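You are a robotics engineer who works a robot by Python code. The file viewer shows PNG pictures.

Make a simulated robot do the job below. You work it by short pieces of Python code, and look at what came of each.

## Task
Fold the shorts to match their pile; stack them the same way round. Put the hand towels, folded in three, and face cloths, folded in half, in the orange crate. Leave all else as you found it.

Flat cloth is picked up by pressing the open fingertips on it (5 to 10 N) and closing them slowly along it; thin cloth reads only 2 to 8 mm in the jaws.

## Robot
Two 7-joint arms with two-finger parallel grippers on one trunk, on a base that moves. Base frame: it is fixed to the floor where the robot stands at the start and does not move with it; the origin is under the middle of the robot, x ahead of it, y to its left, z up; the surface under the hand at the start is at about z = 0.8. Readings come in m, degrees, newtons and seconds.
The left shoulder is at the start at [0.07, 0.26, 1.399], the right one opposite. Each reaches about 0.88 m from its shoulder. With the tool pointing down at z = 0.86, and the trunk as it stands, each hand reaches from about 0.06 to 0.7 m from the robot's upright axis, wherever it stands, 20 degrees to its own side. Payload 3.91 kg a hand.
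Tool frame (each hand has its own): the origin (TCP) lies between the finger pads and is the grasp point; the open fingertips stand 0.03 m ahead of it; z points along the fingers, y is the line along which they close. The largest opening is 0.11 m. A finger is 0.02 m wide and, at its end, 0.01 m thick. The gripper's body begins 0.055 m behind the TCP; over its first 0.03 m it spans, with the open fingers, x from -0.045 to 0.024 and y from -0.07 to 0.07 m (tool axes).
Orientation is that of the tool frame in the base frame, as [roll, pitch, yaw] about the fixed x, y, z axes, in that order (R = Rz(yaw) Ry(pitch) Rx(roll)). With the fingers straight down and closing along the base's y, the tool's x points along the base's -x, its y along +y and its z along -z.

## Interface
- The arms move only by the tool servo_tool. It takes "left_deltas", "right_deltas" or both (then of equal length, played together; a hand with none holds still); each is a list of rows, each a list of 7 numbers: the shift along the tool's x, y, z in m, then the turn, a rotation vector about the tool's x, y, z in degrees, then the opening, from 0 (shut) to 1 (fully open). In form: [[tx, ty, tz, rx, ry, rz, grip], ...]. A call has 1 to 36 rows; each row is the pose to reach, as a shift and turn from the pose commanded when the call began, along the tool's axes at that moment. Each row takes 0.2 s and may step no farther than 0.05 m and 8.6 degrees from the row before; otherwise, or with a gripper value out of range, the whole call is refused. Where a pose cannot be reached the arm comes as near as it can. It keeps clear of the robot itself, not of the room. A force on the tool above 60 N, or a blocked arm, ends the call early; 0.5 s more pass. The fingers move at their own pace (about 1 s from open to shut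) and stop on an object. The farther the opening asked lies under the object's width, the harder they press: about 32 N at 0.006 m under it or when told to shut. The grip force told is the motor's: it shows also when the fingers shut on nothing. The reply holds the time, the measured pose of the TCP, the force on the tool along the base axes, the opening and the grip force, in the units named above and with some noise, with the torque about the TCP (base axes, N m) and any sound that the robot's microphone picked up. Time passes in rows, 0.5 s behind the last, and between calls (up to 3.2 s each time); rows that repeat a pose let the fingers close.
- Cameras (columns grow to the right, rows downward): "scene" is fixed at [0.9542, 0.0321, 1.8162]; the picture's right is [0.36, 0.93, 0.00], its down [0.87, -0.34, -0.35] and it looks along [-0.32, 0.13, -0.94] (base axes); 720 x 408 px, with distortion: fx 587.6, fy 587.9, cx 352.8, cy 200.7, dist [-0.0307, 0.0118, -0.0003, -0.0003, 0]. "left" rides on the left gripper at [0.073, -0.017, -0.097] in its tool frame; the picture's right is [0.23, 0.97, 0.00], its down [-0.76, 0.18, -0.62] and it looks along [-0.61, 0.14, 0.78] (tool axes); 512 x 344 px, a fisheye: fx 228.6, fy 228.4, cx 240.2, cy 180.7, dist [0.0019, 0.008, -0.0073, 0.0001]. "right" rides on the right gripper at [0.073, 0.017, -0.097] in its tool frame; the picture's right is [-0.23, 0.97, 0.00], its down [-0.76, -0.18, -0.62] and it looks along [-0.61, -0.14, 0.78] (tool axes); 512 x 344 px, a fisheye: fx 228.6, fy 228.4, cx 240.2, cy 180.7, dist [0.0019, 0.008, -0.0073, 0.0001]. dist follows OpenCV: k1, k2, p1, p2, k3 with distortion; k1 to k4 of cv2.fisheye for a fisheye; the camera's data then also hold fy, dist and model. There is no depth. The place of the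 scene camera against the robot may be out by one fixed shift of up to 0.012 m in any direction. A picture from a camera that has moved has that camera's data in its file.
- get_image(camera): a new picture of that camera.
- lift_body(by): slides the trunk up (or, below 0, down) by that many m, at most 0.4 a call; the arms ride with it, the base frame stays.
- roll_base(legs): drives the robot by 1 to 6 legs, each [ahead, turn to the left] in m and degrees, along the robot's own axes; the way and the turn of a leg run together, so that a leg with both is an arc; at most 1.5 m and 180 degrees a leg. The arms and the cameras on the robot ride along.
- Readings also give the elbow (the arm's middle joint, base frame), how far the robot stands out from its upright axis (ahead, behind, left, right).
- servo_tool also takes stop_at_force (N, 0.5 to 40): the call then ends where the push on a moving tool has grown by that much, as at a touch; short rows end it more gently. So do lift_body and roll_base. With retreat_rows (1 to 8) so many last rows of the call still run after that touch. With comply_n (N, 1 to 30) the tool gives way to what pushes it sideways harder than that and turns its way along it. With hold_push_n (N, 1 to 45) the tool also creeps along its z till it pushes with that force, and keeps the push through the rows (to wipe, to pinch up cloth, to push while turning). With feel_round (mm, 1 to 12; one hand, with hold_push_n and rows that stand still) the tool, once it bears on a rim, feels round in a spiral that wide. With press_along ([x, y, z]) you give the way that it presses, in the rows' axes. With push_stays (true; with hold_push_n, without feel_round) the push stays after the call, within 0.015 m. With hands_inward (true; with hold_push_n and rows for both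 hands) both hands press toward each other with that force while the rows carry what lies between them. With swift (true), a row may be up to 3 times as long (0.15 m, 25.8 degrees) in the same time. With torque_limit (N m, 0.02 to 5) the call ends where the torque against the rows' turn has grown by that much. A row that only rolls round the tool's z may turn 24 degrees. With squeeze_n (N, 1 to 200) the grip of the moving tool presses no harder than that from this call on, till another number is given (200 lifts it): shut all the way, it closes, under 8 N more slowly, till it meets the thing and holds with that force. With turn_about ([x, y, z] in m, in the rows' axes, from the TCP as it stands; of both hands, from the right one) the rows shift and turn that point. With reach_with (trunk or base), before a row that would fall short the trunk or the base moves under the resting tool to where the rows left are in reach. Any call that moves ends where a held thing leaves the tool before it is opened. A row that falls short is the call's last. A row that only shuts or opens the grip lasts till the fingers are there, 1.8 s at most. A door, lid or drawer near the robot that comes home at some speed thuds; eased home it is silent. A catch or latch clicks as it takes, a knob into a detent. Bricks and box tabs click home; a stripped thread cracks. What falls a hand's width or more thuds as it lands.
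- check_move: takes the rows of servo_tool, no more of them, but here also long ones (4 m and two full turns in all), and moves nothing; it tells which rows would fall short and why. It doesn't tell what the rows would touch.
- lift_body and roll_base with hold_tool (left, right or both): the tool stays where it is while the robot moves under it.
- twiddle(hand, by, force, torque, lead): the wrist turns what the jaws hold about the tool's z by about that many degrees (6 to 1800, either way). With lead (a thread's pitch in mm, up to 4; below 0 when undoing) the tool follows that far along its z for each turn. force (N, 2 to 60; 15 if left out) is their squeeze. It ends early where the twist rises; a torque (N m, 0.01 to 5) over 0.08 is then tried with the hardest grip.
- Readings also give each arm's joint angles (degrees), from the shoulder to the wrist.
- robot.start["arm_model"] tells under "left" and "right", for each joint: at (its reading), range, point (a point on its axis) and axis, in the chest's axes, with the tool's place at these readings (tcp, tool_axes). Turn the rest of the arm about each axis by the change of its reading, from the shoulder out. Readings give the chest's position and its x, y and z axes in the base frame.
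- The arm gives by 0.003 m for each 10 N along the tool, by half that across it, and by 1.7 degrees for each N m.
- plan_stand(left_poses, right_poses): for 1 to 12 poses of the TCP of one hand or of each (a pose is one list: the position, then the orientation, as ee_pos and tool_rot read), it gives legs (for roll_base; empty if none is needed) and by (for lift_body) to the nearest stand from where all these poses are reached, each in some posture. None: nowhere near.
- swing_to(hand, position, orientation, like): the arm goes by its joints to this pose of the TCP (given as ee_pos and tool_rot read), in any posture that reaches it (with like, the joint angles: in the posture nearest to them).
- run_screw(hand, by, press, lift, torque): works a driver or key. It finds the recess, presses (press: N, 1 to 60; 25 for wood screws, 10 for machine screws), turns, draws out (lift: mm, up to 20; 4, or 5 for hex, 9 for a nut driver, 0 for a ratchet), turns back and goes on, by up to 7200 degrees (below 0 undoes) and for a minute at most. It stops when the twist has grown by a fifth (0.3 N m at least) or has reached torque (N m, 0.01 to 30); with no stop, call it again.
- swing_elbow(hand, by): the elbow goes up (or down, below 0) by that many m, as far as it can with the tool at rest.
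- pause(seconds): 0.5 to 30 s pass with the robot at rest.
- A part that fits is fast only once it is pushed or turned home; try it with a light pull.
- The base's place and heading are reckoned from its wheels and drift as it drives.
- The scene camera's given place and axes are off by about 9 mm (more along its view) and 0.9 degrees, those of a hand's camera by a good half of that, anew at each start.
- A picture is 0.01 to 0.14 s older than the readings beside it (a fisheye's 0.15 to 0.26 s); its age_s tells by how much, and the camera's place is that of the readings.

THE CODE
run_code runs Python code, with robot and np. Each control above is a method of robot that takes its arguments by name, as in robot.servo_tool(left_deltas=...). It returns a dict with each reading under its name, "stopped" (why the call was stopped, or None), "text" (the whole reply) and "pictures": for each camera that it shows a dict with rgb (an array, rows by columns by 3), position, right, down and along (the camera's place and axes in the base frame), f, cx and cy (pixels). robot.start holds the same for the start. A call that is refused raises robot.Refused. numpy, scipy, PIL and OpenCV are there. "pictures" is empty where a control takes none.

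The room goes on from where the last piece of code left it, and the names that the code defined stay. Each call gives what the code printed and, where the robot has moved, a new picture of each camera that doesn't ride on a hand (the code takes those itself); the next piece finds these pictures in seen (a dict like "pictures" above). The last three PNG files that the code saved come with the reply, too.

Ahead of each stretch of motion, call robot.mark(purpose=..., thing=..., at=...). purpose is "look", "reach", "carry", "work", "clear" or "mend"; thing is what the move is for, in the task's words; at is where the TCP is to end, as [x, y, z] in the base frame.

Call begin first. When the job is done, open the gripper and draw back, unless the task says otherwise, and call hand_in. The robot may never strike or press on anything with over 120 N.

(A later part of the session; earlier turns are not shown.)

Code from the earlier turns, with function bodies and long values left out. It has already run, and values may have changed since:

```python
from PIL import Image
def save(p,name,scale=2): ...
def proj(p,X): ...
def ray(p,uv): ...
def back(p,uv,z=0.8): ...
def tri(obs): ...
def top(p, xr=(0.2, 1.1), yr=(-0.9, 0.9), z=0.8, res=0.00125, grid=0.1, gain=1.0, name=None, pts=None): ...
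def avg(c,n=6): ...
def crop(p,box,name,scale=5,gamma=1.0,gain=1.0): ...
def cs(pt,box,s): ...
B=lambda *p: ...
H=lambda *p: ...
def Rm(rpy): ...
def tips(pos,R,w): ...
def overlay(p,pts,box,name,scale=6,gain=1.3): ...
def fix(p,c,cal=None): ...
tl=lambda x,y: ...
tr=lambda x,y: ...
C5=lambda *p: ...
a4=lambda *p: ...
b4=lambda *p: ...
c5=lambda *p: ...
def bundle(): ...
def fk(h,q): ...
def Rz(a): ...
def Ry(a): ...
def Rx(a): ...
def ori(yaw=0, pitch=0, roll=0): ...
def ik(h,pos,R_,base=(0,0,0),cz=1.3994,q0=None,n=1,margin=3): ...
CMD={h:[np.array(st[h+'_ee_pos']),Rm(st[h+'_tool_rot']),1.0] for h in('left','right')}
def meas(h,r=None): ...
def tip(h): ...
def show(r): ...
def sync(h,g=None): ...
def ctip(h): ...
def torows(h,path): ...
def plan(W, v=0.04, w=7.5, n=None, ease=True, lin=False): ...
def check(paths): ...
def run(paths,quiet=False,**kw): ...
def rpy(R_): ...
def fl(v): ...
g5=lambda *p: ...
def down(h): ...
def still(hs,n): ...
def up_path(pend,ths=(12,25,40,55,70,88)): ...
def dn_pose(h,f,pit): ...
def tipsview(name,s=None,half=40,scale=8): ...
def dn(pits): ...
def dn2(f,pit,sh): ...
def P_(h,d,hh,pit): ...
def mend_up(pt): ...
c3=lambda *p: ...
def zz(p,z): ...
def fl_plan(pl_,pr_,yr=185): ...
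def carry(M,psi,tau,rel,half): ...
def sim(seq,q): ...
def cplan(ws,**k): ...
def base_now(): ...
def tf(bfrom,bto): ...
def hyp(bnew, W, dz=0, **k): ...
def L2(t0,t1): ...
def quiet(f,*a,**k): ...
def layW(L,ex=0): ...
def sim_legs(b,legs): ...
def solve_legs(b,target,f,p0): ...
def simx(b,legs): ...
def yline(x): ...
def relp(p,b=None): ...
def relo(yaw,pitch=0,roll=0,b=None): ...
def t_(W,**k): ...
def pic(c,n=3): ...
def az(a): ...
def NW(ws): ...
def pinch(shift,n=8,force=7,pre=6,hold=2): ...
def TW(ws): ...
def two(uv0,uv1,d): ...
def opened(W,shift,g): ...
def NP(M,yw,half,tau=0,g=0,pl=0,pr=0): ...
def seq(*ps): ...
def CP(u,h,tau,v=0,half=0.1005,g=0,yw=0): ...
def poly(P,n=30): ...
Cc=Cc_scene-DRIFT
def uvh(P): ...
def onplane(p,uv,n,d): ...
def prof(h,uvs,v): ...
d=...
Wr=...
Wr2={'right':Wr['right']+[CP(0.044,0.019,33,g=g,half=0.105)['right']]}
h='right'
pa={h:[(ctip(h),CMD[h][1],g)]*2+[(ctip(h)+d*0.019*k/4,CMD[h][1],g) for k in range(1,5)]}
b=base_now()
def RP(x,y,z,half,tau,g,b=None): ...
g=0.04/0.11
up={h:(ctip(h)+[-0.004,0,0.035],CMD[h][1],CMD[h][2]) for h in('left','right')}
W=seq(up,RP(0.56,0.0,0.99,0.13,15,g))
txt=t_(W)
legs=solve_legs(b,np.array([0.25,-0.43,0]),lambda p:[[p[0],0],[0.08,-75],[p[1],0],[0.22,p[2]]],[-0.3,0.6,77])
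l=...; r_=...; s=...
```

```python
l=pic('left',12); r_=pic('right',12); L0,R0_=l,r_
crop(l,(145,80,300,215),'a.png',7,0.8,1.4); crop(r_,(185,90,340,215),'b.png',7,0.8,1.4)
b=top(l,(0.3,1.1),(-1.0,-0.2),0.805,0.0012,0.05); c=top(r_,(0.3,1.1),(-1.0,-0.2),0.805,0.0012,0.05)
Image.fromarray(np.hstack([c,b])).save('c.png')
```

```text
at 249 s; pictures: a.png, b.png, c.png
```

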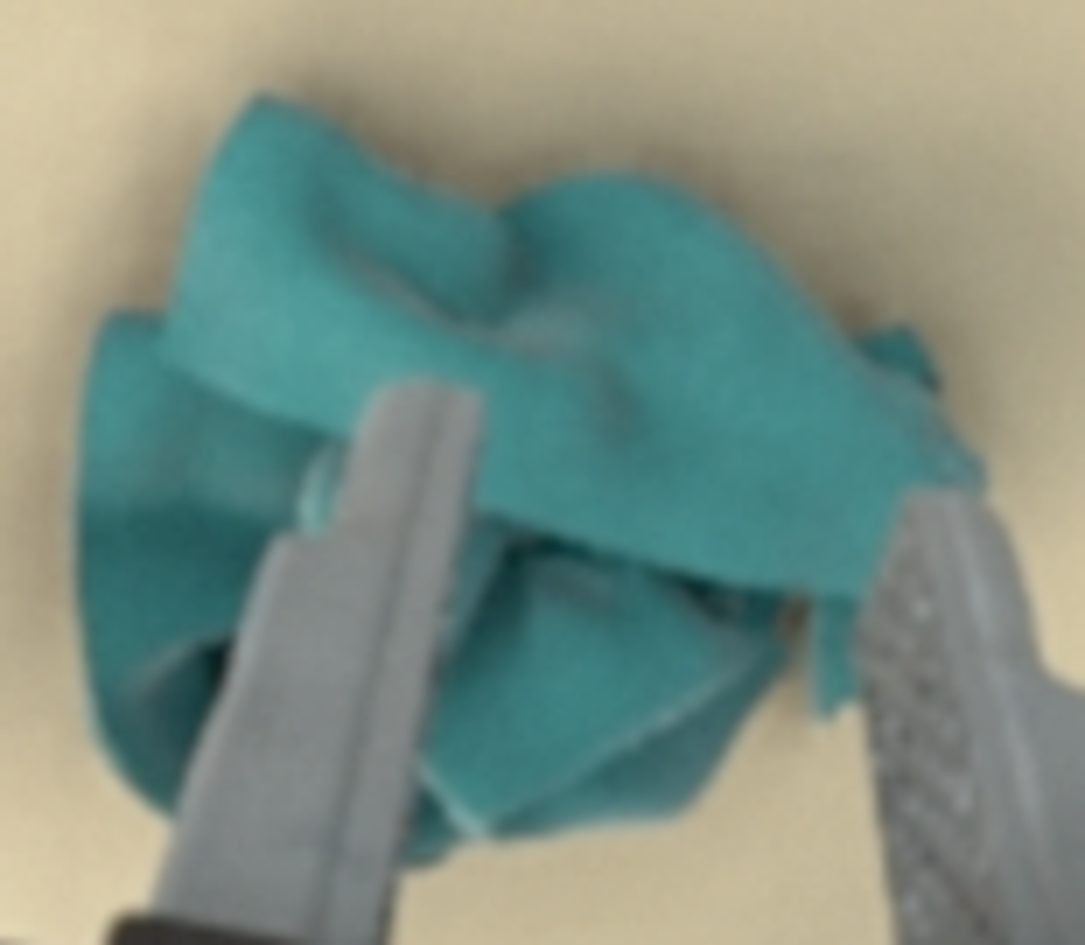

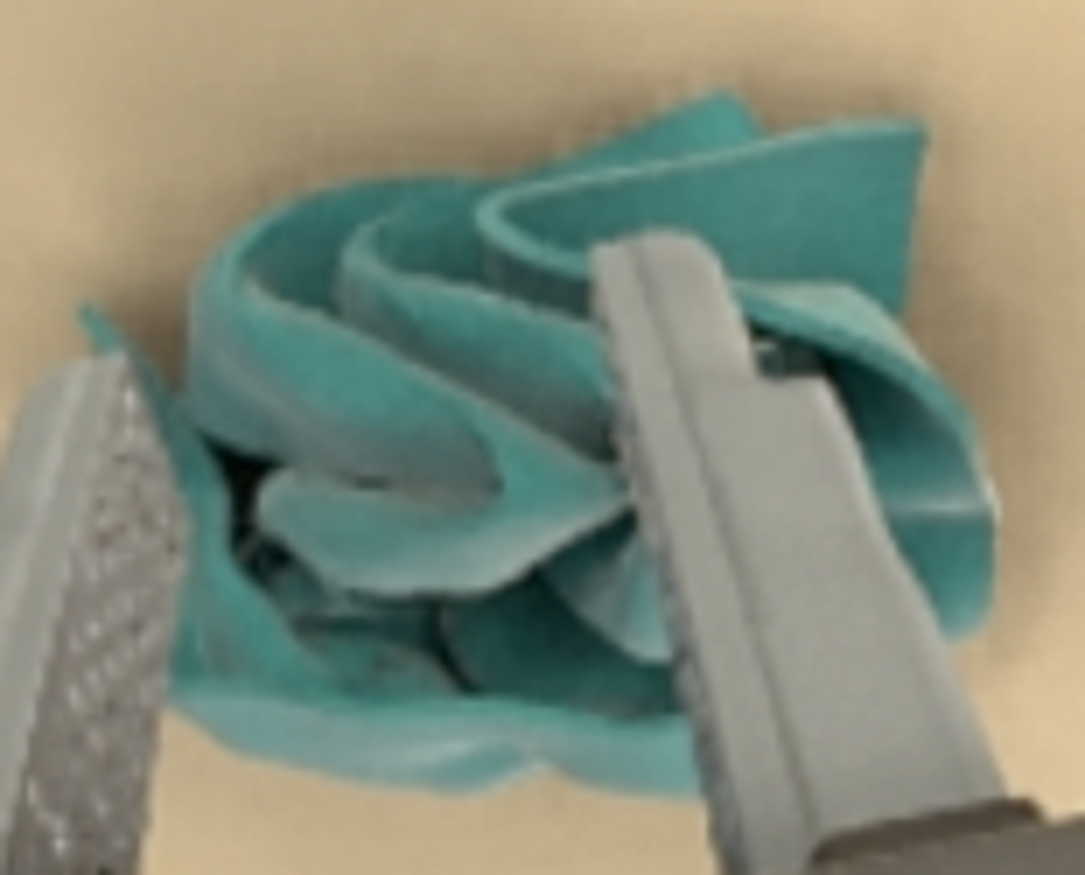

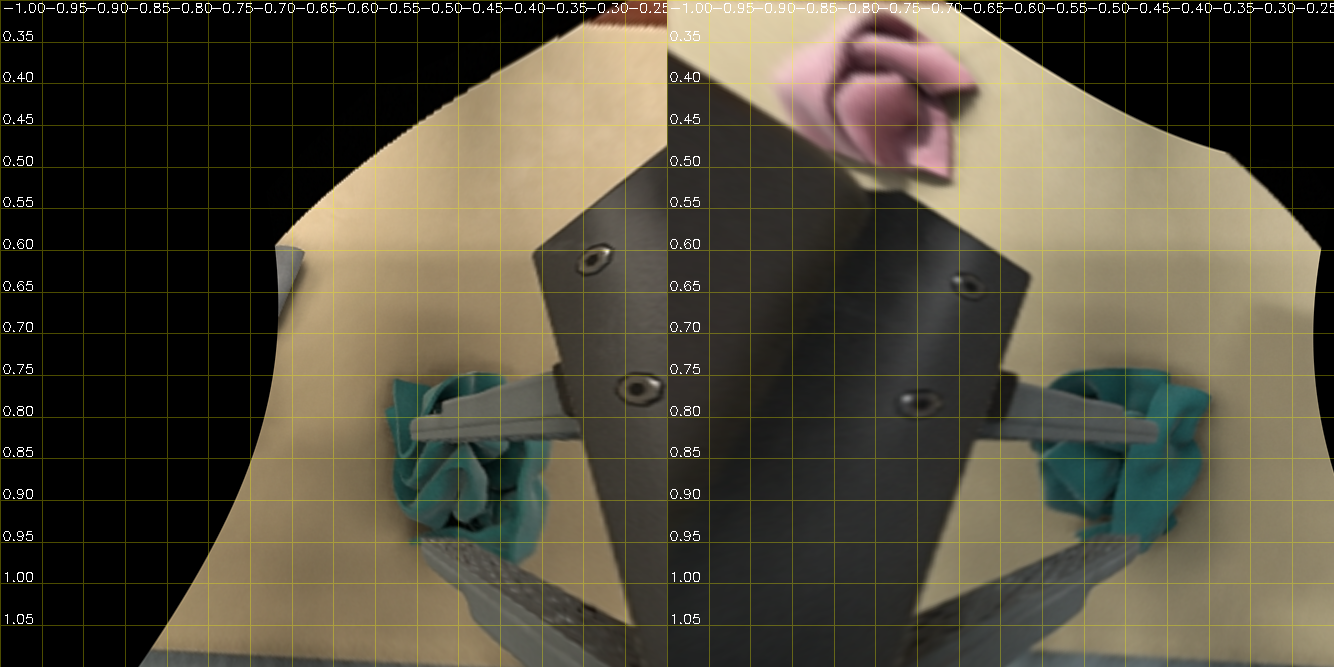

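```python
cl=lambda u,v: cs((u,v),(145,80),7); cr=lambda u,v: cs((u,v),(185,90),7)
def T2(a,b):
    q=tri([(l,cl(*a)),(r_,cr(*b))]); return q[0].round(4),np.round(q[1],1).tolist()
print('D',T2((475,835),(630,490)))
print('C',T2((825,718),(85,305)))
print('e1',T2((720,665),(250,290)))
print('x',T2((475,835),(345,270)),T2((475,835),(480,220)),T2((690,805),(250,270)))
def epi(pa,uv,pb,zs,org,sc):
    P=np.array([back(pa,[uv],z)[0] for z in zs]); q=proj(pb,P); return np.c_[P,(q-np.array(org)+0.5)*sc].round(3)
np.set_printoptions(suppress=True)
print(epi(l,cl(475,835),r_,[0.82,0.84,0.86,0.88,0.9],(185,90),7))
print(epi(r_,cr(925,125),l,[0.803,0.82,0.84,0.86],(145,80),7))
print(epi(r_,cr(630,490),l,[0.82,0.84,0.86,0.88,0.9],(145,80),7))
```

```text
D (array([ 0.8211, -0.4857,  0.8683]), [[-4.8, -0.7], [-5.4, 1.3]])
C (array([ 0.9447, -0.5106,  0.8061]), [[1.8, 0.7], [2.1, -0.8]])
e1 (array([ 0.912, -0.501,  0.793]), [[0.4, 0.1], [0.5, -0.2]])
x (array([ 0.8529, -0.5252,  0.8374]), [[7.7, 2.4], [10.2, -2.2]]) (array([ 0.8409, -0.5271,  0.8291]), [[0.2, 0.0], [0.2, -0.1]]) (array([ 0.8963, -0.521 ,  0.8256]), [[-0.9, -0.3], [-1.1, 0.4]])
[[  0.843  -0.536   0.82  468.611 161.193]
 [  0.837  -0.516   0.84  501.884 293.167]
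 [  0.831  -0.496   0.86  536.349 433.995]
 [  0.825  -0.476   0.88  571.453 582.107]
 [  0.819  -0.456   0.9   606.528 735.26 ]]
[[  0.754  -0.526   0.803 130.875 766.814]
 [  0.754  -0.533   0.82  131.186 833.565]
 [  0.754  -0.541   0.84  132.388 915.069]
 [  0.753  -0.55    0.86  134.593 999.567]]
[[   0.826   -0.454    0.82   450.292  578.857]
 [   0.821   -0.468    0.84   432.384  682.38 ]
 [   0.816   -0.481    0.86   414.432  790.394]
 [   0.81    -0.495    0.88   396.647  902.139]
 [   0.805   -0.509    0.9    379.251 1016.661]]
at 249 s; pictures: none, as the robot has not moved
```

```python
g=0.04/0.11
W={'right':[(np.array([0.735,-0.555,0.895]),ori(110,0,0),g)]}
txt=t_(W); print(txt)
if txt.startswith('every'):
    robot.mark(purpose='reach',thing='teal cloth',at=[0.76,-0.525,0.835])
    r=run(plan(W))
    r_=pic('right',10); l=pic('left',4); save(r_,'a.png',2)
    crop(r_,(140,110,330,240),'b.png',6,0.8,1.4); save(l,'c.png',2)
```

```text
every row is in reach
t=250.6 stopped: None base [0.2495, -0.4305, -1.9] chest z 1.4004
  left tip [ 0.8097 -0.3237  0.9891] rot [164.7, 0.2, 88.6] F [-0.3, -0.5, 0.5] w 0.0401 gf 0.1 q [21.8, -5.9, -13.7, 99.9, -13.3, -108.1, -62.5] el [0.492, -0.226, 1.063]
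  right tip [ 0.7354 -0.5539  0.8943] rot [180.0, 0.1, -69.8] F [-0.5, 0.0, 0.1] w 0.0405 gf 0.0 q [73.1, 12.3, -106.8, 82.7, -67.6, -13.8, 48.0] el [0.664, -0.758, 1.283]
  > right joints allow a turn about the tool's z of: [130.0, -240.0]
at 251 s; pictures: scene, a.png, b.png, c.png
```

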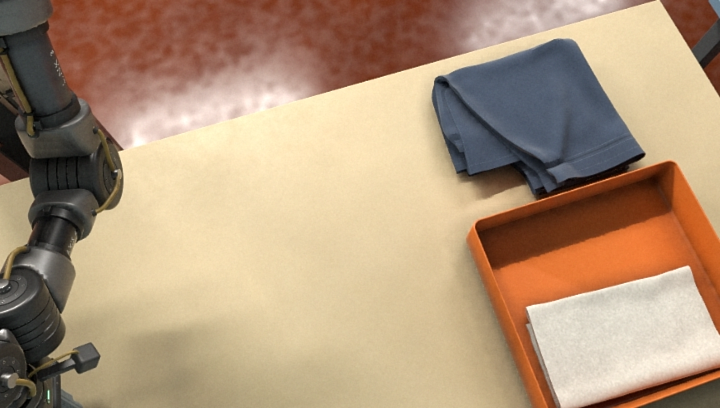

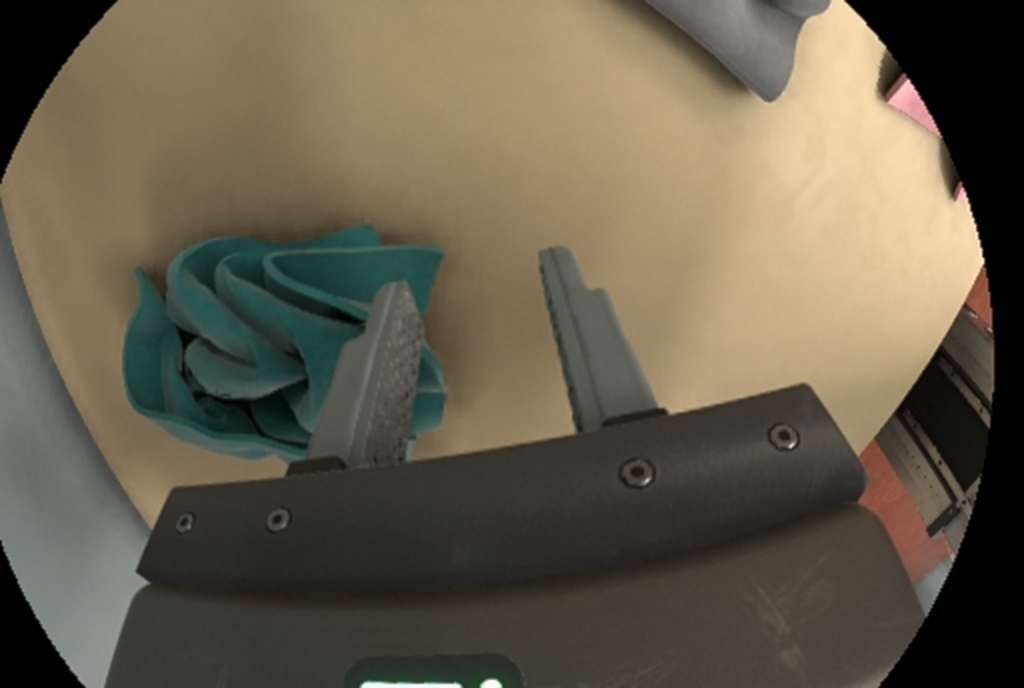

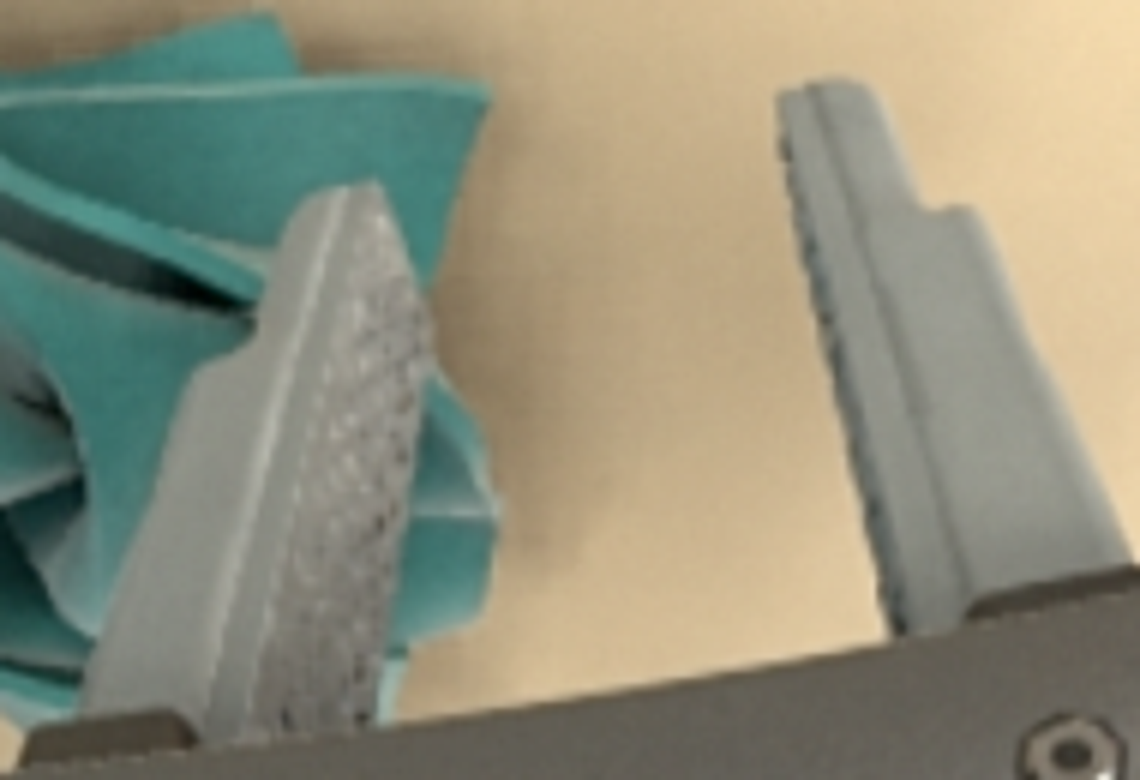

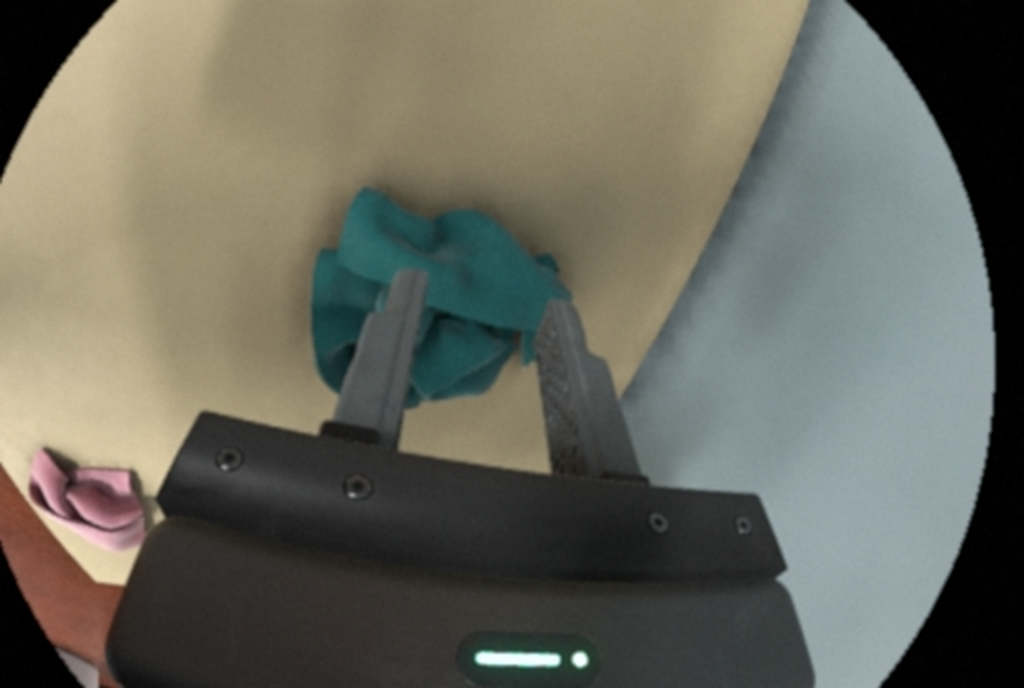

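```python
R1_=r_
crop(R1_,(55,100,235,240),'a.png',6,0.8,1.4)
c1=lambda u,v: cs((u,v),(140,110),6)
def T3(a,b):
    q=tri([(R0_,cr(*a)),(R1_,b)]); return q[0].round(4),np.round(q[1],1).tolist()
print('A',T3((927,125),c1(491,95)))
print('B',T3((728,90),c1(268,10)))
print('loop1',T3((475,215),H(264,260)))
print('loop2',T3((342,262),H(216,275)))
print('C',T3((85,305),H(138,268)))
print('D',T3((630,490),H(306,370)))
print('tube',T3((997,505),c1(500,505)))
print(R0_['position'],R1_['position'])
```

```text
A (array([ 0.7519, -0.5287,  0.8117]), [[1.2, 0.5], [-1.5, -0.9]])
B (array([ 0.7952, -0.5275,  0.7785]), [[0.3, 0.5], [-0.2, -0.7]])
loop1 (array([ 0.8465, -0.5194,  0.8135]), [[0.7, 1.1], [-0.6, -1.6]])
loop2 (array([ 0.8747, -0.5145,  0.8207]), [[1.3, 1.9], [-1.3, -2.8]])
C (array([ 0.9613, -0.4983,  0.7875]), [[0.6, 1.2], [-0.5, -1.7]])
D (array([ 0.8213, -0.4639,  0.8359]), [[0.6, 0.4], [-0.7, -0.7]])
tube (array([ 0.744 , -0.4391,  0.8135]), [[1.0, 0.0], [-1.3, -0.2]])
[ 0.75051176 -0.65246111  1.10566088] [ 0.74325943 -0.625685    1.01886684]
at 251 s; pictures: a.png
```

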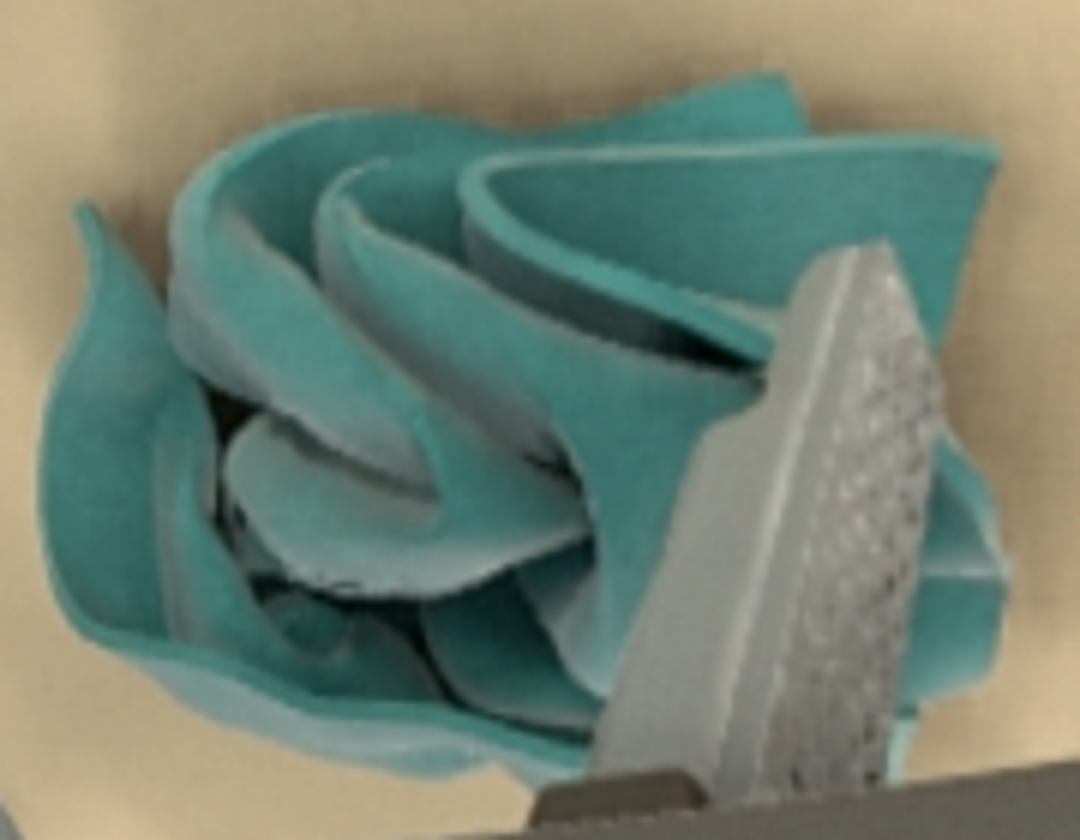

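```python
Rg=ori(180,-22,-30); print(Rg.round(2))
G=np.array([0.770,-0.523,0.818]); g=0.03/0.11
W={'right':[(G-Rg[:,2]*0.055,Rg,g)]}
txt=t_({'right':W['right']+[(G,Rg,g)]}); print(txt)
if txt.startswith('every'):
    r=run(plan(W))
    r_=pic('right',10); R2_=r_; save(r_,'a.png',2)
    crop(r_,(150,70,340,230),'b.png',6,0.8,1.4)
```

```text
[[ 0.93  0.19  0.32]
 [-0.   -0.87  0.5 ]
 [ 0.37 -0.46 -0.8 ]]
every row is in reach
t=253.9 stopped: None base [0.2495, -0.4305, -1.9] chest z 1.4005
  left tip [ 0.8097 -0.324   0.9891] rot [164.7, 0.2, 88.6] F [0.2, -0.2, 0.1] w 0.0401 gf 0.0 q [21.8, -5.9, -13.7, 99.9, -13.3, -108.0, -62.5] el [0.492, -0.226, 1.063]
  right tip [ 0.7524 -0.5502  0.8618] rot [-150.0, -22.1, 0.0] F [-0.2, -0.4, -0.1] w 0.0315 gf 0.1 q [67.6, 30.1, -123.0, 93.2, -7.4, -18.0, -51.0] el [0.612, -0.872, 1.256]
  > right joints allow a turn about the tool's z of: [300.0, -130.0]
at 254 s; pictures: scene, a.png, b.png
```

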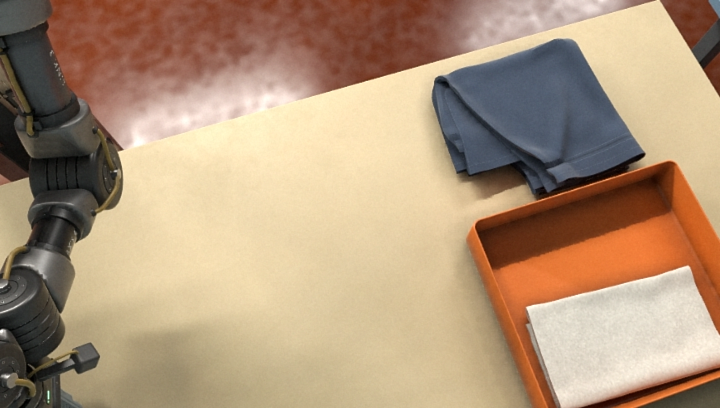

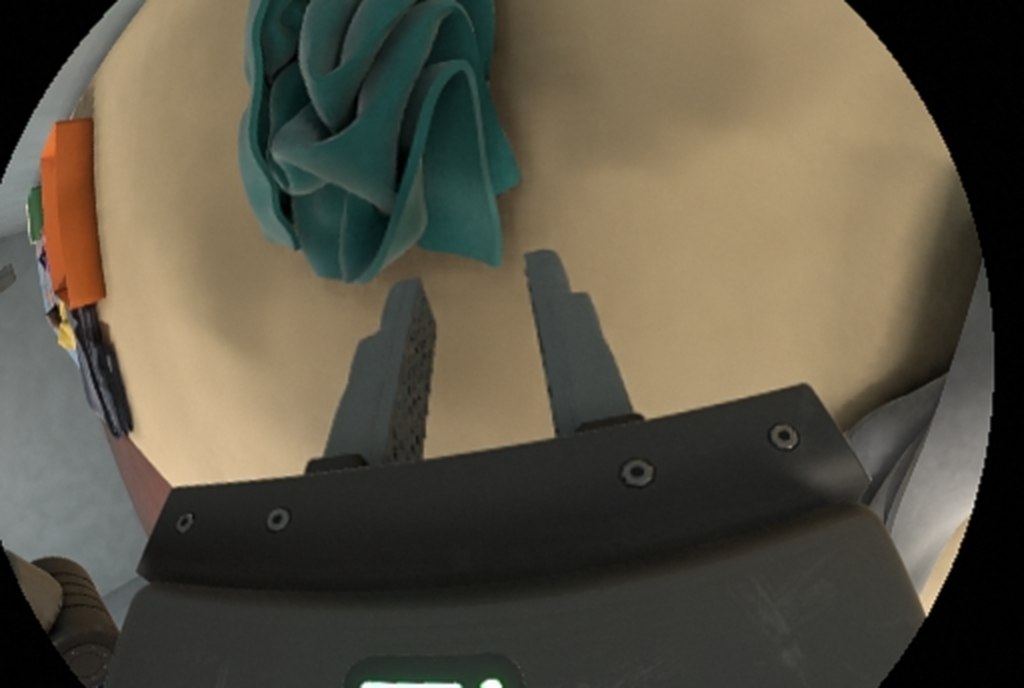

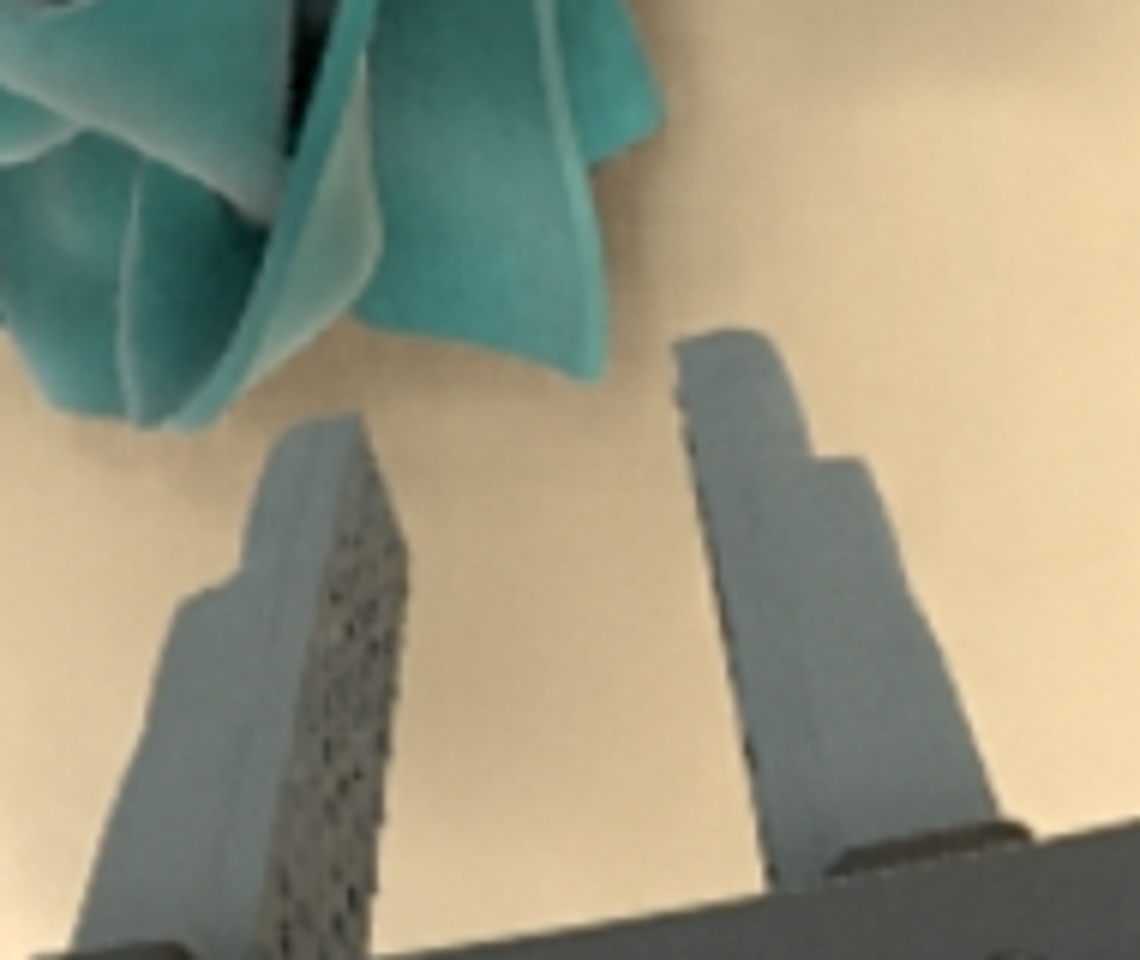

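```python
c2=lambda u,v: cs((u,v),(150,70),6)
def T(*a):
    q=tri(list(a)); return q[0].round(4),np.round(q[1],1).tolist()
print('A',T((R1_,c1(491,95)),(R2_,c2(598,380))))
print('A',T((R0_,cr(927,125)),(R1_,c1(491,95)),(R2_,c2(598,380))))
print('B',T((R0_,cr(728,90)),(R1_,c1(268,10)),(R2_,c2(664,122))))
print('loop1',T((R0_,cr(475,215)),(R1_,H(264,260)),(R2_,H(455,60))))
print('tube',T((R1_,c1(500,505)),(R2_,c2(150,428))))
print('e2 base on table',back(R2_,[c2(360,318)],0.803), back(R2_,[c2(664,122)],0.805),back(R1_,[c1(268,10)],0.805))
for z in(0.82,0.83,0.84): print(z,back(R1_,[c1(491,95)],z).round(4),back(R2_,[c2(598,380)],z).round(4),back(R0_,[cr(927,125)],z).round(4))
```

```text
A (array([ 0.751 , -0.5214,  0.7989]), [[-0.3, 0.4], [0.5, 0.3]])
A (array([ 0.7522, -0.5266,  0.8076]), [[1.1, 0.7], [-1.7, -0.7], [0.6, 0.5]])
B (array([ 0.79  , -0.5386,  0.8075]), [[1.2, 0.4], [-1.3, -0.2], [0.7, -0.3]])
loop1 (array([ 0.837 , -0.5299,  0.837 ]), [[2.0, 1.1], [-2.6, -0.1], [2.3, -0.2]])
tube (array([ 0.7434, -0.4462,  0.8232]), [[-0.9, 0.9], [1.1, 0.8]])
e2 base on table [[ 0.76082676 -0.47744626  0.803     ]] [[ 0.78998886 -0.53662664  0.805     ]] [[ 0.78925111 -0.53747344  0.805     ]]
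0.82 [[ 0.75   -0.5318  0.82  ]] [[ 0.7545 -0.5334  0.82  ]] [[ 0.7534 -0.533   0.82  ]]
0.83 [[ 0.7497 -0.5365  0.83  ]] [[ 0.7561 -0.5393  0.83  ]] [[ 0.7533 -0.5372  0.83  ]]
0.84 [[ 0.7493 -0.5412  0.84  ]] [[ 0.7577 -0.5452  0.84  ]] [[ 0.7532 -0.5414  0.84  ]]
at 254 s; pictures: none, as the robot has not moved
```

```python
Rg=ori(180,-10,-4); g=0.034/0.11
G=np.array([0.767,-0.523,0.808])
W={'right':[(G+[-0.004,-0.004,0.022],Rg,g),(G,Rg,g)]}
txt=t_(W,v=0.02); print(txt)
if txt.startswith('every'):
    r=run(plan(W,v=0.02,ease=False),quiet=True)
    r_=pic('right',1); save(r_,'a.png',2)
    r=pinch({'right':0.004},n=5,force=6,pre=3,hold=3)
    r_=pic('right',2); save(r_,'b.png',2)
```

```text
every row is in reach
t=258.9 stopped: None base [0.2495, -0.4305, -1.9] chest z 1.4005
  left tip [ 0.809  -0.3236  0.9894] rot [164.7, 0.2, 88.6] F [0.2, -0.1, 0.3] w 0.0401 gf 0.1 q [21.8, -5.9, -13.7, 99.9, -13.3, -108.0, -62.5] el [0.492, -0.226, 1.063]
  right tip [ 0.7672 -0.5251  0.807 ] rot [-176.0, -10.1, 0.2] F [-1.4, 0.7, 5.6] w 0.0026 gf 32.0 q [68.3, 6.0, -121.4, 70.3, -43.4, -17.1, -27.4] el [0.655, -0.719, 1.246]
  > right joints allow a turn about the tool's z of: [340.0, -160.0]
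at 259 s; pictures: scene, a.png, b.png
```

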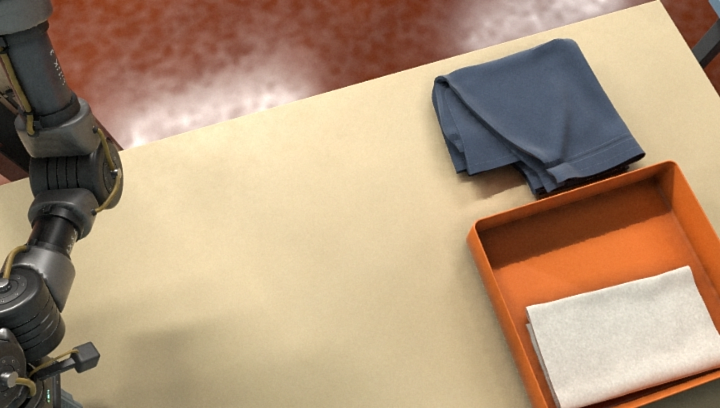

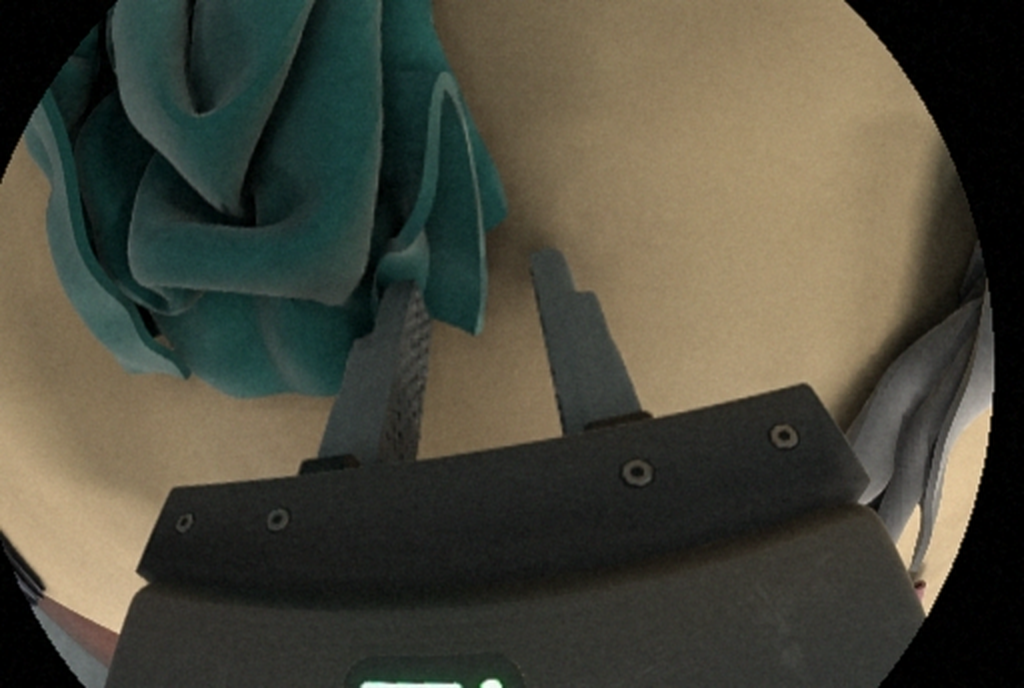

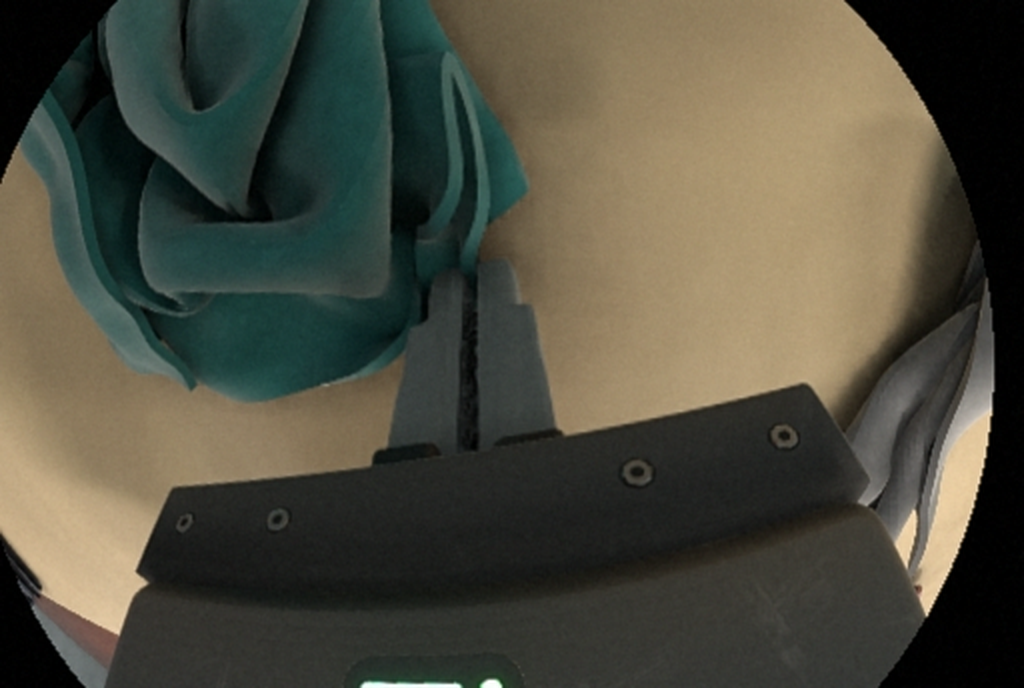

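```python
def NL(p,yw=0,tau=0,pitch=0,g=0): return (np.array(p,float),Rz(-90+yw)@Rx(tau)@ori(0,pitch),g)
def NR(p,yw=0,tau=0,pitch=0,g=0): return (np.array(p,float),Rz(-90+yw)@Rx(tau)@ori(180,pitch),g)
CMD['right'][2]=0; gl=0.05/0.11
W={'right':[(ctip('right')+[0,-0.004,0.05],CMD['right'][1],0),NR([0.78,-0.53,1.0],55,15),NR([0.80,-0.52,1.2],20,45),NR([0.83,-0.51,1.40],0,70)],
   'left':[NL([0.805,-0.31,1.0],-2,15,5,gl),NL([0.79,-0.27,1.04],-2,15,25,gl),NL([0.78,-0.26,1.08],-2,15,45,gl),NL([0.78,-0.26,1.10],-2,15,55,gl)]}
txt=t_(W); print(txt)
```

```text
left hand would fall short: row 6, 7, 8, 9, 10, 11, 12, 13, 14, 15, 16, 17, 18, 19, 20 (row 6: joint 6 at its end (1 is at the shoulder
at 259 s; pictures: scene
```

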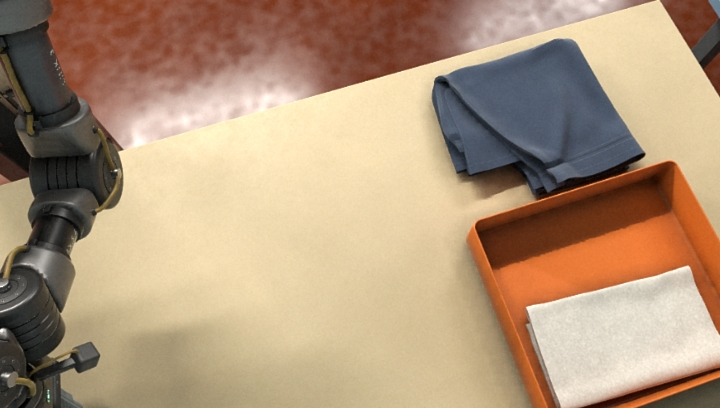

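```python
Wr=W['right']
for ta,pi,x,y in [(25,55,0.78,-0.26),(35,55,0.78,-0.26),(45,45,0.80,-0.27),(35,45,0.80,-0.27),(50,55,0.78,-0.26),(30,60,0.8,-0.28)]:
    Wl=[NL([0.81,-0.31,1.0],-2,15+(ta-15)*0.4,5,gl),NL([0.805,y-0.01,1.03],-2,15+(ta-15)*0.8,pi*0.45,gl),NL([x,y,1.07],-2,ta,pi*0.8,gl),NL([x,y,1.10],-2,ta,pi,gl)]
    print(ta,pi,t_({'left':Wl,'right':Wr}))
```

```text
25 55 left hand would fall short: row 9, 10, 11, 12, 13, 14, 15, 16, 17, 18, 19, 20 (row 9: joint 6 at its end (1 is at the shoulder); short 
35 55 left hand would fall short: row 10, 11, 12, 13, 14, 15, 16, 17, 18, 19, 20 (row 10: the arm would meet the robot's body; short by 0.006
45 45 left hand would fall short: row 12, 13, 14, 15, 16, 17, 18, 19, 20 (row 12: the arm would meet the robot's body; short by 0.006 m and 2
35 45 left hand would fall short: row 12, 13, 14, 15, 16, 17, 18, 19, 20 (row 12: the arm would meet the robot's body; short by 0.003 m and 1
50 55 left hand would fall short: row 7, 8, 9, 10, 11, 12, 13, 14, 15, 16, 17, 18, 19, 20, 21 (row 7: the arm would meet the robot's body; sh
30 60 left hand would fall short: row 9, 10, 11, 12, 13, 14, 15, 16, 17, 18, 19, 20 (row 9: the arm would meet the robot's body; short by 0.0
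at 259 s; pictures: scene
```

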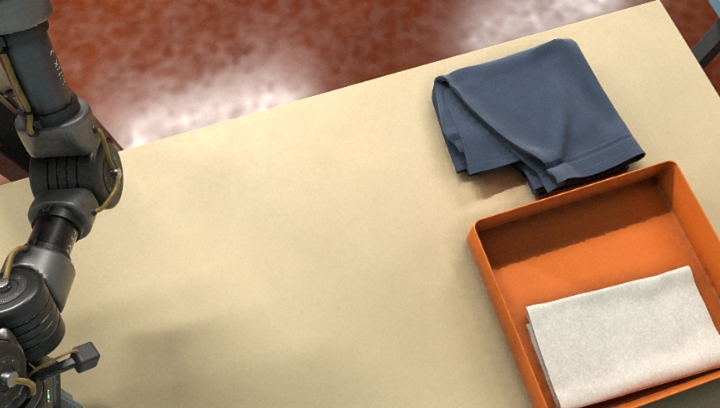

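```python
W={'right':Wr}
txt=t_(W); print(txt)
if txt.startswith('every'):
    robot.mark(purpose='work',thing='teal cloth',at=[0.80,-0.51,1.41])
    r=run(plan(W,v=0.04))
    l=pic('left',2); r_=pic('right',2)
    save(l,'b.png',2); save(r_,'c.png',2)
```

```text
every row is in reach
t=263.4 stopped: None base [0.2495, -0.4305, -1.9] chest z 1.4008
  left tip [ 0.8098 -0.3241  0.9889] rot [164.8, 0.2, 88.6] F [0.1, -0.7, 0.4] w 0.0401 gf 0.0 q [21.8, -5.9, -13.7, 99.8, -13.3, -108.0, -62.5] el [0.492, -0.226, 1.063]
  right tip [ 0.8322 -0.5116  1.3972] rot [-110.2, 0.0, -90.1] F [-0.1, -0.4, -1.0] w 0.0025 gf 31.8 q [143.4, -4.0, -123.7, 124.9, -70.4, -32.9, 127.2] el [0.549, -0.65, 1.692]
  > right joints allow a turn about the tool's z of: [40.0, -300.0]
at 264 s; pictures: scene, b.png, c.png
```

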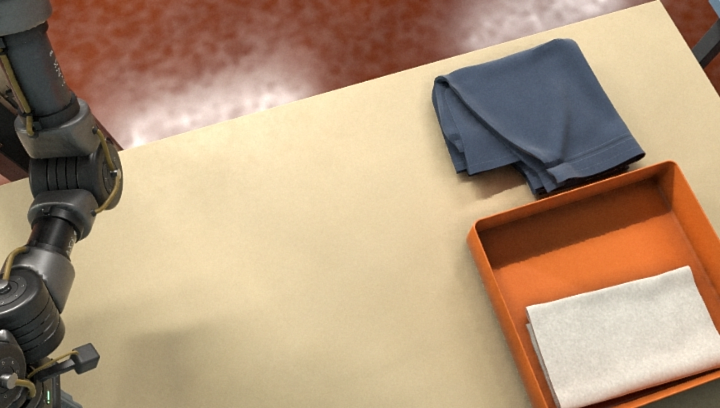

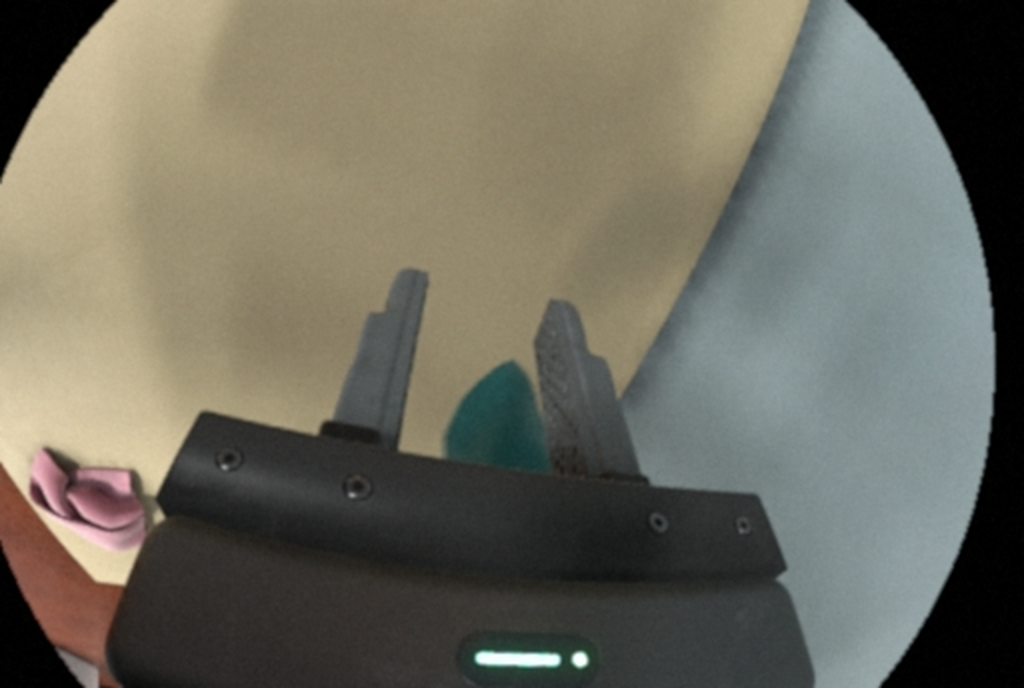

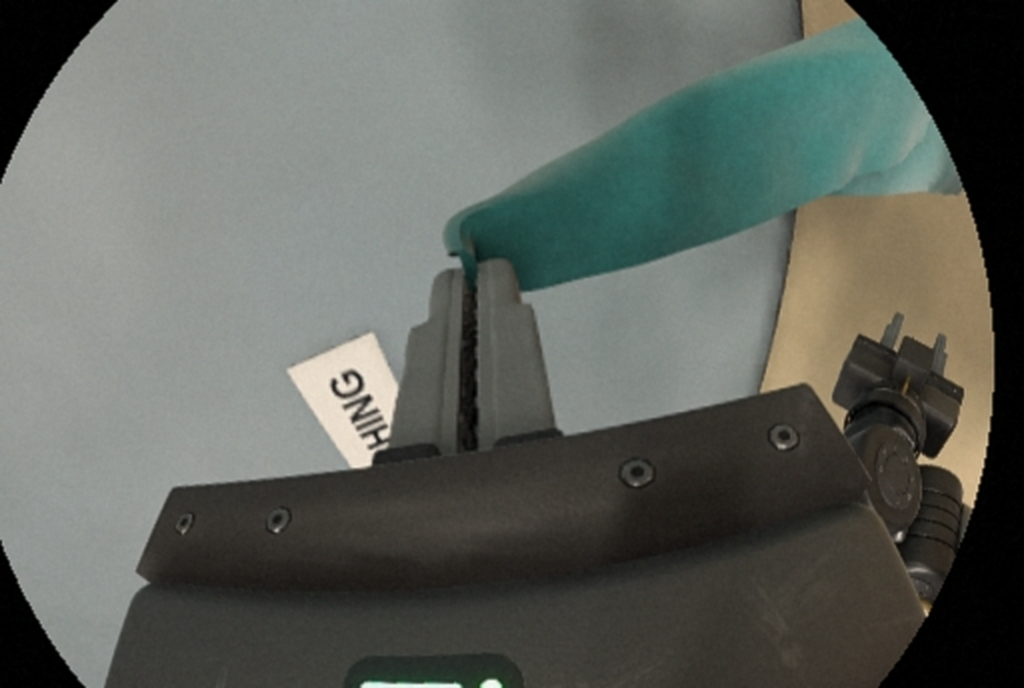

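```python
l=pic('left',2)
a=back(l,[H(512,360)],0.0)[0]; o_=l['position']
for y in(-0.48,-0.51,-0.54):
    t=(y-o_[1])/(a[1]-o_[1]); print((o_+t*(a-o_)).round(3))
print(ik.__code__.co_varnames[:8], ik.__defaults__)
print([j['range'] for j in robot.start['arm_model']['left']['joints']] if 'joints' in robot.start['arm_model']['left'] else robot.start['arm_model']['left'].keys())
b=base_now()
for ta,pi in[(15,55),(25,60),(30,75),(45,60)]:
    t,R_,_=NL([0.80,-0.28,1.11],-2,ta,pi)
    for q0 in([81,19,-102,94,-72,-24,-73],[40,50,-60,100,-40,-80,-60],[21.8,-5.9,-13.7,99.8,-13.3,-108.0,-62.5]):
        print(ta,pi,ik('left',t-R_[:,2]*.03,R_,b,1.4,q0))
```

```text
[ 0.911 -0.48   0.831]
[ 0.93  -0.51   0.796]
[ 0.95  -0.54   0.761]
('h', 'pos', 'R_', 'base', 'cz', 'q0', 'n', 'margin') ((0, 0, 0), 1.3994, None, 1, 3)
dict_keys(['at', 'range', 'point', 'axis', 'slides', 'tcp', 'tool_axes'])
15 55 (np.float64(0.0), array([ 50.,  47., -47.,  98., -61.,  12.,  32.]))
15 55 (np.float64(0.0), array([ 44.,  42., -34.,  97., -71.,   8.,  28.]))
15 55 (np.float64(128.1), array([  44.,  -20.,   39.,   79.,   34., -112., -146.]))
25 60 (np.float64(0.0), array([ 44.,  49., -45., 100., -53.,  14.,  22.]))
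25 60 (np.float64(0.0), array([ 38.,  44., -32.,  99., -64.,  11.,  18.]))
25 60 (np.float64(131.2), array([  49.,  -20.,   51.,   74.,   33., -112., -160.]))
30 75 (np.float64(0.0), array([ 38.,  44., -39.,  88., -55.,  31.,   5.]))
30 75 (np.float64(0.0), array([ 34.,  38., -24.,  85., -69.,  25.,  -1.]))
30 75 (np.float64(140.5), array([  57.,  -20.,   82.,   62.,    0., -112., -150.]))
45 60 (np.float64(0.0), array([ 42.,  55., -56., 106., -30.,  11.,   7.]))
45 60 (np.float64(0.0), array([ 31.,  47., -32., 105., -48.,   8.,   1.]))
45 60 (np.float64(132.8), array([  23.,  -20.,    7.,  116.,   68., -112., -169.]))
at 267 s; pictures: none, as the robot has not moved
```

```python
t,R_,_=NL([0.81,-0.29,1.12],-2,25,62)
robot.mark(purpose='reach',thing='hand towel (teal)',at=[0.85,-0.45,1.12])
r=robot.swing_to(hand='left',position=fl(t-R_[:,2]*.03),orientation=fl(rpy(R_)),like=[44,46,-42,100,-56,13,22]); show(r); sync('left')
l=pic('left',6); r_=pic('right',2)
save(l,'b.png',2); save(r_,'c.png',2)
```

```text
t=270.0 stopped: None base [0.2495, -0.4305, -1.9] chest z 1.4002
  left tip [ 0.81   -0.2901  1.1203] rot [135.0, 53.1, 49.3] F [-0.1, -0.5, 0.0] w 0.0401 gf 0.0 q [44.2, 45.8, -41.3, 96.7, -56.4, 15.3, 19.7] el [0.545, 0.075, 1.217]
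  right tip [ 0.8318 -0.511   1.3969] rot [-110.3, 0.0, -90.0] F [0.1, -0.9, -1.4] w 0.0025 gf 31.6 q [143.4, -3.9, -123.6, 124.9, -70.4, -32.8, 127.1] el [0.549, -0.651, 1.692]
at 270 s; pictures: scene, b.png, c.png
```

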